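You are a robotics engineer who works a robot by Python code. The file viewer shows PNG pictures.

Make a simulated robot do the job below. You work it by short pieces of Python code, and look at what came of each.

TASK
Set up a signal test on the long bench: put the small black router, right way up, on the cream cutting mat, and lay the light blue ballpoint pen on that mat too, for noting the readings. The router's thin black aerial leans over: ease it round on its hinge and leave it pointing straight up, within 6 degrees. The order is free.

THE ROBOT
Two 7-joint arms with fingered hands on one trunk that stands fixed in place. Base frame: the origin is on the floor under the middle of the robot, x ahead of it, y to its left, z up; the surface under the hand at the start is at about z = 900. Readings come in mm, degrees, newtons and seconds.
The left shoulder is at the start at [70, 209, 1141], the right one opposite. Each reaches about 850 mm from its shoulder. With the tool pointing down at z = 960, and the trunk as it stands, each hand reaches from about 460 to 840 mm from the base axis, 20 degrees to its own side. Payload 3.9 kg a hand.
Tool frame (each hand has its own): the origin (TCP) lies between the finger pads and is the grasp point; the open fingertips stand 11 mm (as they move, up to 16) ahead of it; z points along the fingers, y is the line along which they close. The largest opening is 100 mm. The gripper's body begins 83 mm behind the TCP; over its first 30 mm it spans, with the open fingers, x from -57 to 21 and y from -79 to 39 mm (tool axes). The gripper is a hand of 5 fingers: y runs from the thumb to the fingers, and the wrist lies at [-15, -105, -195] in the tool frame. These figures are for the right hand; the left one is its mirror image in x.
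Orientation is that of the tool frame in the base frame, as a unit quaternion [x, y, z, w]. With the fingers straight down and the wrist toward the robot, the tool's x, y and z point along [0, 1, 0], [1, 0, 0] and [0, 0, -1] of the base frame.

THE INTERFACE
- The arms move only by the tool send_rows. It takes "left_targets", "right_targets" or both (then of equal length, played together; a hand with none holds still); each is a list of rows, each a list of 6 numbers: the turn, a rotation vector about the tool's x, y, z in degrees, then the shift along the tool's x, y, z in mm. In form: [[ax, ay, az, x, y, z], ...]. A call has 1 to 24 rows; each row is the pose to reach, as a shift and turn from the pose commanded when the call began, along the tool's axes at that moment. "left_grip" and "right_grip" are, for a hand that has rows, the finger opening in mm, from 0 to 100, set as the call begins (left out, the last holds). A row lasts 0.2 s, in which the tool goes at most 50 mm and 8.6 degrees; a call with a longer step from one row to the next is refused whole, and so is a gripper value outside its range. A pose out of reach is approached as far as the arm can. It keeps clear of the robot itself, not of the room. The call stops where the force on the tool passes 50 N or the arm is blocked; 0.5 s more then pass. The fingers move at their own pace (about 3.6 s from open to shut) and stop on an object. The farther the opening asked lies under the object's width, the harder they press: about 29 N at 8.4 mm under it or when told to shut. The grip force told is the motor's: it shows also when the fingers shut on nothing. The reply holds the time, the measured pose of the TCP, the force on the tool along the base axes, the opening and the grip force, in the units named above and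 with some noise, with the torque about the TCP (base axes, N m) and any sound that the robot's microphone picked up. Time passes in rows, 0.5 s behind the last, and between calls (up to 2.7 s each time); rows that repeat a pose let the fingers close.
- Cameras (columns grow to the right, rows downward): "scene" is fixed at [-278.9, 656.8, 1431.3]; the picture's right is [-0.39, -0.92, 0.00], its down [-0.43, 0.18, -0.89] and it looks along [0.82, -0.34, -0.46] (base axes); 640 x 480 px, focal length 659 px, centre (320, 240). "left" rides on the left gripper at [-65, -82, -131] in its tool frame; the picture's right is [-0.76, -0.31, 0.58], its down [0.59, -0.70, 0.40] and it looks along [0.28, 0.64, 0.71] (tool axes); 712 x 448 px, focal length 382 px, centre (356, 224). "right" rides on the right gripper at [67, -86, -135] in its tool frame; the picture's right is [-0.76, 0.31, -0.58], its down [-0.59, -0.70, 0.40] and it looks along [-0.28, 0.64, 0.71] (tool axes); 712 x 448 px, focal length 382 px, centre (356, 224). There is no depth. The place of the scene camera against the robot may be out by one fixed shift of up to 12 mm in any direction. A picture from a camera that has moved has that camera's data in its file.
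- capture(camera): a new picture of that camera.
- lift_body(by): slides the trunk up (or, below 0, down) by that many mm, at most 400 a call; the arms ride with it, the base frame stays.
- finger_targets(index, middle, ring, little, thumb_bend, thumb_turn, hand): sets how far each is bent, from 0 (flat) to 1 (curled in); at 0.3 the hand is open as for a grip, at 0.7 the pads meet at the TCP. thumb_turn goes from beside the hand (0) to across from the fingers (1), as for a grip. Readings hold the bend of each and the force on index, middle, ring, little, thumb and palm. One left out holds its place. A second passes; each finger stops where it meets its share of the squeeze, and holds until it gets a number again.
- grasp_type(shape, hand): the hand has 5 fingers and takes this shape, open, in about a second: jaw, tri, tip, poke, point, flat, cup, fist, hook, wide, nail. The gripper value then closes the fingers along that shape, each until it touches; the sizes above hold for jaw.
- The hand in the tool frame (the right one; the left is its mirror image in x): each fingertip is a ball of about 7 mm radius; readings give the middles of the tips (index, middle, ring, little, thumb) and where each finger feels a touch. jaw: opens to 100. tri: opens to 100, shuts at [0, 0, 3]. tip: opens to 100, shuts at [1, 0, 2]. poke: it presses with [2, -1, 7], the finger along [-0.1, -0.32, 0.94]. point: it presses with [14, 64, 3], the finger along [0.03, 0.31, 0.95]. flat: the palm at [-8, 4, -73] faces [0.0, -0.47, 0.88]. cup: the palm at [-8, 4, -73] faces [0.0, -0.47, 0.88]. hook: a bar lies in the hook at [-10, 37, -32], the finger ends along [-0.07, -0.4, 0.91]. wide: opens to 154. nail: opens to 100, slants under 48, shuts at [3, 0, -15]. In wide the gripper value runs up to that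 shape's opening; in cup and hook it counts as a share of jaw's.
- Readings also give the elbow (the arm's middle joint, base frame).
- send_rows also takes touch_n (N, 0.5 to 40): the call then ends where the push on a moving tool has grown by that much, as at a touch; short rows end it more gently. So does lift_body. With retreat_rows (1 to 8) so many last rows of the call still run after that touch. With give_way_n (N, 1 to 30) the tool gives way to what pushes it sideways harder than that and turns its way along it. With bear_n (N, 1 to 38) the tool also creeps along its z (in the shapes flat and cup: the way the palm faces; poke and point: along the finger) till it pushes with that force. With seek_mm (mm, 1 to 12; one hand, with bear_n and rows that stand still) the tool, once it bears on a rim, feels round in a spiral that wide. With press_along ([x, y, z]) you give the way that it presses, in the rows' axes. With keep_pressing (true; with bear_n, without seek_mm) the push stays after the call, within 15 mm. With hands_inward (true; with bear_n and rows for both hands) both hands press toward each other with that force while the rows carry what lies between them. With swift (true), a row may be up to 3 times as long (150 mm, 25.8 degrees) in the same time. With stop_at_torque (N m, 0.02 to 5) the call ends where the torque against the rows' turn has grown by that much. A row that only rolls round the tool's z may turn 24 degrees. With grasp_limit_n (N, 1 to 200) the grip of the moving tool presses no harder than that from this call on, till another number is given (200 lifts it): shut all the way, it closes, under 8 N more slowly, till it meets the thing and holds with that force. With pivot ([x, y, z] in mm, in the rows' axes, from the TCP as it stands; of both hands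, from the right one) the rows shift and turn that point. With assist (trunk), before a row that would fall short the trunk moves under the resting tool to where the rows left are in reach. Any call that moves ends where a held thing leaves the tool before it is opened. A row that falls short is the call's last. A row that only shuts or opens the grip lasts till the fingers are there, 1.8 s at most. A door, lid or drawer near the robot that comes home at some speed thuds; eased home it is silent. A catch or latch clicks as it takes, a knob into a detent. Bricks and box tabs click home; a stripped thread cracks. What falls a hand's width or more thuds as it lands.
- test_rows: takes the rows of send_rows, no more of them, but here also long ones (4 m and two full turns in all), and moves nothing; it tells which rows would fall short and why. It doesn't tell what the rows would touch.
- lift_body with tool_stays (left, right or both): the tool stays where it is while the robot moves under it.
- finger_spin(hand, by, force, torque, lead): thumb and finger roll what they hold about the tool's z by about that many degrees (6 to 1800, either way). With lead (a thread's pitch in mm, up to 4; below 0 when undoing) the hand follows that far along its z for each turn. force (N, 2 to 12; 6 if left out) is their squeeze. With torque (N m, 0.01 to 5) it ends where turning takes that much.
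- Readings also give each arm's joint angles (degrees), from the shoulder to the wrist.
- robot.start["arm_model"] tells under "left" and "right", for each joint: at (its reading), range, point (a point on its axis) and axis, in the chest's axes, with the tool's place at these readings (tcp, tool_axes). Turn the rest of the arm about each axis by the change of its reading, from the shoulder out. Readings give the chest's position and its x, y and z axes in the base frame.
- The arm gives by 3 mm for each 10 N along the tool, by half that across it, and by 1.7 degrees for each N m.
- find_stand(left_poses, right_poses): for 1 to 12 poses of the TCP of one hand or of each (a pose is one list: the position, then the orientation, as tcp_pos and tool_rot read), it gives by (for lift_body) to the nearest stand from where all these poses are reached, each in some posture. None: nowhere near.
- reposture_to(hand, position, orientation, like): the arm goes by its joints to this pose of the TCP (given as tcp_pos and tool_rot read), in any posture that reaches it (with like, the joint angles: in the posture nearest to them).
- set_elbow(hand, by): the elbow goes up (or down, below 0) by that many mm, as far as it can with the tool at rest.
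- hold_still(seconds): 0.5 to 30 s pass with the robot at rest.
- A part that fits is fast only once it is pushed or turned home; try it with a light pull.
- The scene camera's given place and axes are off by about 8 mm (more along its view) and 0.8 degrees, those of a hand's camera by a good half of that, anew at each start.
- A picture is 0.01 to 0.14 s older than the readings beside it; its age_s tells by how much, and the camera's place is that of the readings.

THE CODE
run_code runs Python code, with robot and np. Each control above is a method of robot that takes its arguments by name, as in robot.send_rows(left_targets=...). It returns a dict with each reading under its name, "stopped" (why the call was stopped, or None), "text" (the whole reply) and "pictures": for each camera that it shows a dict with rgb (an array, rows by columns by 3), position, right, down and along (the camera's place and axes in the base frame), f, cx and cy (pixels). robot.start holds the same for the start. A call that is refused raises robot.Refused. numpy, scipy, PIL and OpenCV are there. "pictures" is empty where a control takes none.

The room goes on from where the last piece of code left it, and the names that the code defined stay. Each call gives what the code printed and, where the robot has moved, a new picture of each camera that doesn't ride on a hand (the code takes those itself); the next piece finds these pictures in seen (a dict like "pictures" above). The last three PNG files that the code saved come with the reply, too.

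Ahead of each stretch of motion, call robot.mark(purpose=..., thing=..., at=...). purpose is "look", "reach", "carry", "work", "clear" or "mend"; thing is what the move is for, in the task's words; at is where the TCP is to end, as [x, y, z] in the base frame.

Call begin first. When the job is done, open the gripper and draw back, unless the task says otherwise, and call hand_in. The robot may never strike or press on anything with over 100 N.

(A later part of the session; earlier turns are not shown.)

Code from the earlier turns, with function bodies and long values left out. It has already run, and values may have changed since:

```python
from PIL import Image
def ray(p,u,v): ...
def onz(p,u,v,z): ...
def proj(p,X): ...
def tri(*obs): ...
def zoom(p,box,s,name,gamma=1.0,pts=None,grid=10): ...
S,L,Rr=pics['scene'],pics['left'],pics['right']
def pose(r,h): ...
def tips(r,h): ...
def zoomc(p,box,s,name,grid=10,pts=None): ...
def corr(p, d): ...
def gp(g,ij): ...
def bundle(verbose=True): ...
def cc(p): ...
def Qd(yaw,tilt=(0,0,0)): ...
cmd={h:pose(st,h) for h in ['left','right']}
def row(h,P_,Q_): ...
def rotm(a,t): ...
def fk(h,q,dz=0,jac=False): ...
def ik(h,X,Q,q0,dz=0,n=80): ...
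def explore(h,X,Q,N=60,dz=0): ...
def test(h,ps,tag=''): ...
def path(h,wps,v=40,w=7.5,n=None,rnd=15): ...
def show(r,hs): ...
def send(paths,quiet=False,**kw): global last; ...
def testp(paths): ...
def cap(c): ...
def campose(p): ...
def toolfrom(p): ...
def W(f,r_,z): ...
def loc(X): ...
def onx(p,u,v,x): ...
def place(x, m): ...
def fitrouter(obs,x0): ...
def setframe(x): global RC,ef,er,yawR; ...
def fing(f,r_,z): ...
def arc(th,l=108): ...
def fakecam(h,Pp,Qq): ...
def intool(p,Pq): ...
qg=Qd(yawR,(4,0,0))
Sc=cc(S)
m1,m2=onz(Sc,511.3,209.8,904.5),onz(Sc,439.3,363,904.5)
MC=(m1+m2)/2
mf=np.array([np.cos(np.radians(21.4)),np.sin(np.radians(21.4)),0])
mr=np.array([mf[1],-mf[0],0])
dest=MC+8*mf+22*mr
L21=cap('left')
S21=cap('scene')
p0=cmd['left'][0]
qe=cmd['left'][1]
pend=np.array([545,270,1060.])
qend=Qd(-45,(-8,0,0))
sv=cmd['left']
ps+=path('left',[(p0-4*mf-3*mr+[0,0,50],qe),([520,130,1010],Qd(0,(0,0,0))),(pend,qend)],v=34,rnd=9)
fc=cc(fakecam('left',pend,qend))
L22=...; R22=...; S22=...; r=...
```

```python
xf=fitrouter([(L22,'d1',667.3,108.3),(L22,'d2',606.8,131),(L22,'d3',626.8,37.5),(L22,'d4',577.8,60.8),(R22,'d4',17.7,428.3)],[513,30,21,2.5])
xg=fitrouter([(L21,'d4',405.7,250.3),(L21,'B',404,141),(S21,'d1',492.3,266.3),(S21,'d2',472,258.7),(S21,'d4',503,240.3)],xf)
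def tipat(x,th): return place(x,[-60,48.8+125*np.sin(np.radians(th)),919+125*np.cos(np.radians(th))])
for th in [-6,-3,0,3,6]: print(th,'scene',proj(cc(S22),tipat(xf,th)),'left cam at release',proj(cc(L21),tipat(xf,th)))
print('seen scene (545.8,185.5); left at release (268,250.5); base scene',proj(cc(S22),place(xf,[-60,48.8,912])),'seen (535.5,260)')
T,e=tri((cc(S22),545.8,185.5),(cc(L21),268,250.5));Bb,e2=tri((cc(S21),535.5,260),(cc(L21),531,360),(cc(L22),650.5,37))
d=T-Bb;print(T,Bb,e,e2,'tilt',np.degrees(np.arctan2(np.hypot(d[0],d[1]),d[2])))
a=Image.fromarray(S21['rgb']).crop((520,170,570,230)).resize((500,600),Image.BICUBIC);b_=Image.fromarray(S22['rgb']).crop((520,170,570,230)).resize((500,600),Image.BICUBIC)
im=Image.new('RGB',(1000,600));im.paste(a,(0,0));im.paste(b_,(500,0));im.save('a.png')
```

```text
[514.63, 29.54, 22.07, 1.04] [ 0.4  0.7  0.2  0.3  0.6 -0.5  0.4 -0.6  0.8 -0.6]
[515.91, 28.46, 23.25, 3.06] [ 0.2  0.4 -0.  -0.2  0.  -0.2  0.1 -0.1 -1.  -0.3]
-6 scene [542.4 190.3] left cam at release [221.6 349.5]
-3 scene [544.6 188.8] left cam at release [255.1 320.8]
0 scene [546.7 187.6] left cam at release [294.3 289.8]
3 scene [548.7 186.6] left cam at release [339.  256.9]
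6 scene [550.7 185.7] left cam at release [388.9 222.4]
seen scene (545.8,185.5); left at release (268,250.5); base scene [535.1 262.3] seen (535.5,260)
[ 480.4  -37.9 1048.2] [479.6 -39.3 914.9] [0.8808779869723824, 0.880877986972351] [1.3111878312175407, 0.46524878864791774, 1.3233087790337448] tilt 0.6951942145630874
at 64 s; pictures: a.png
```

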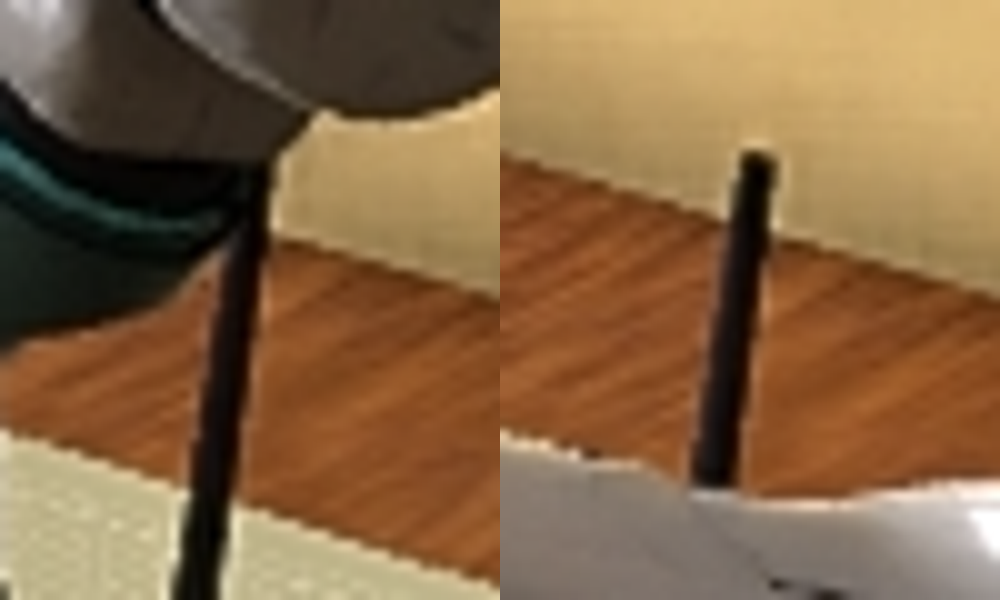

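Request:
hand_in()

```text
Handed in.
```

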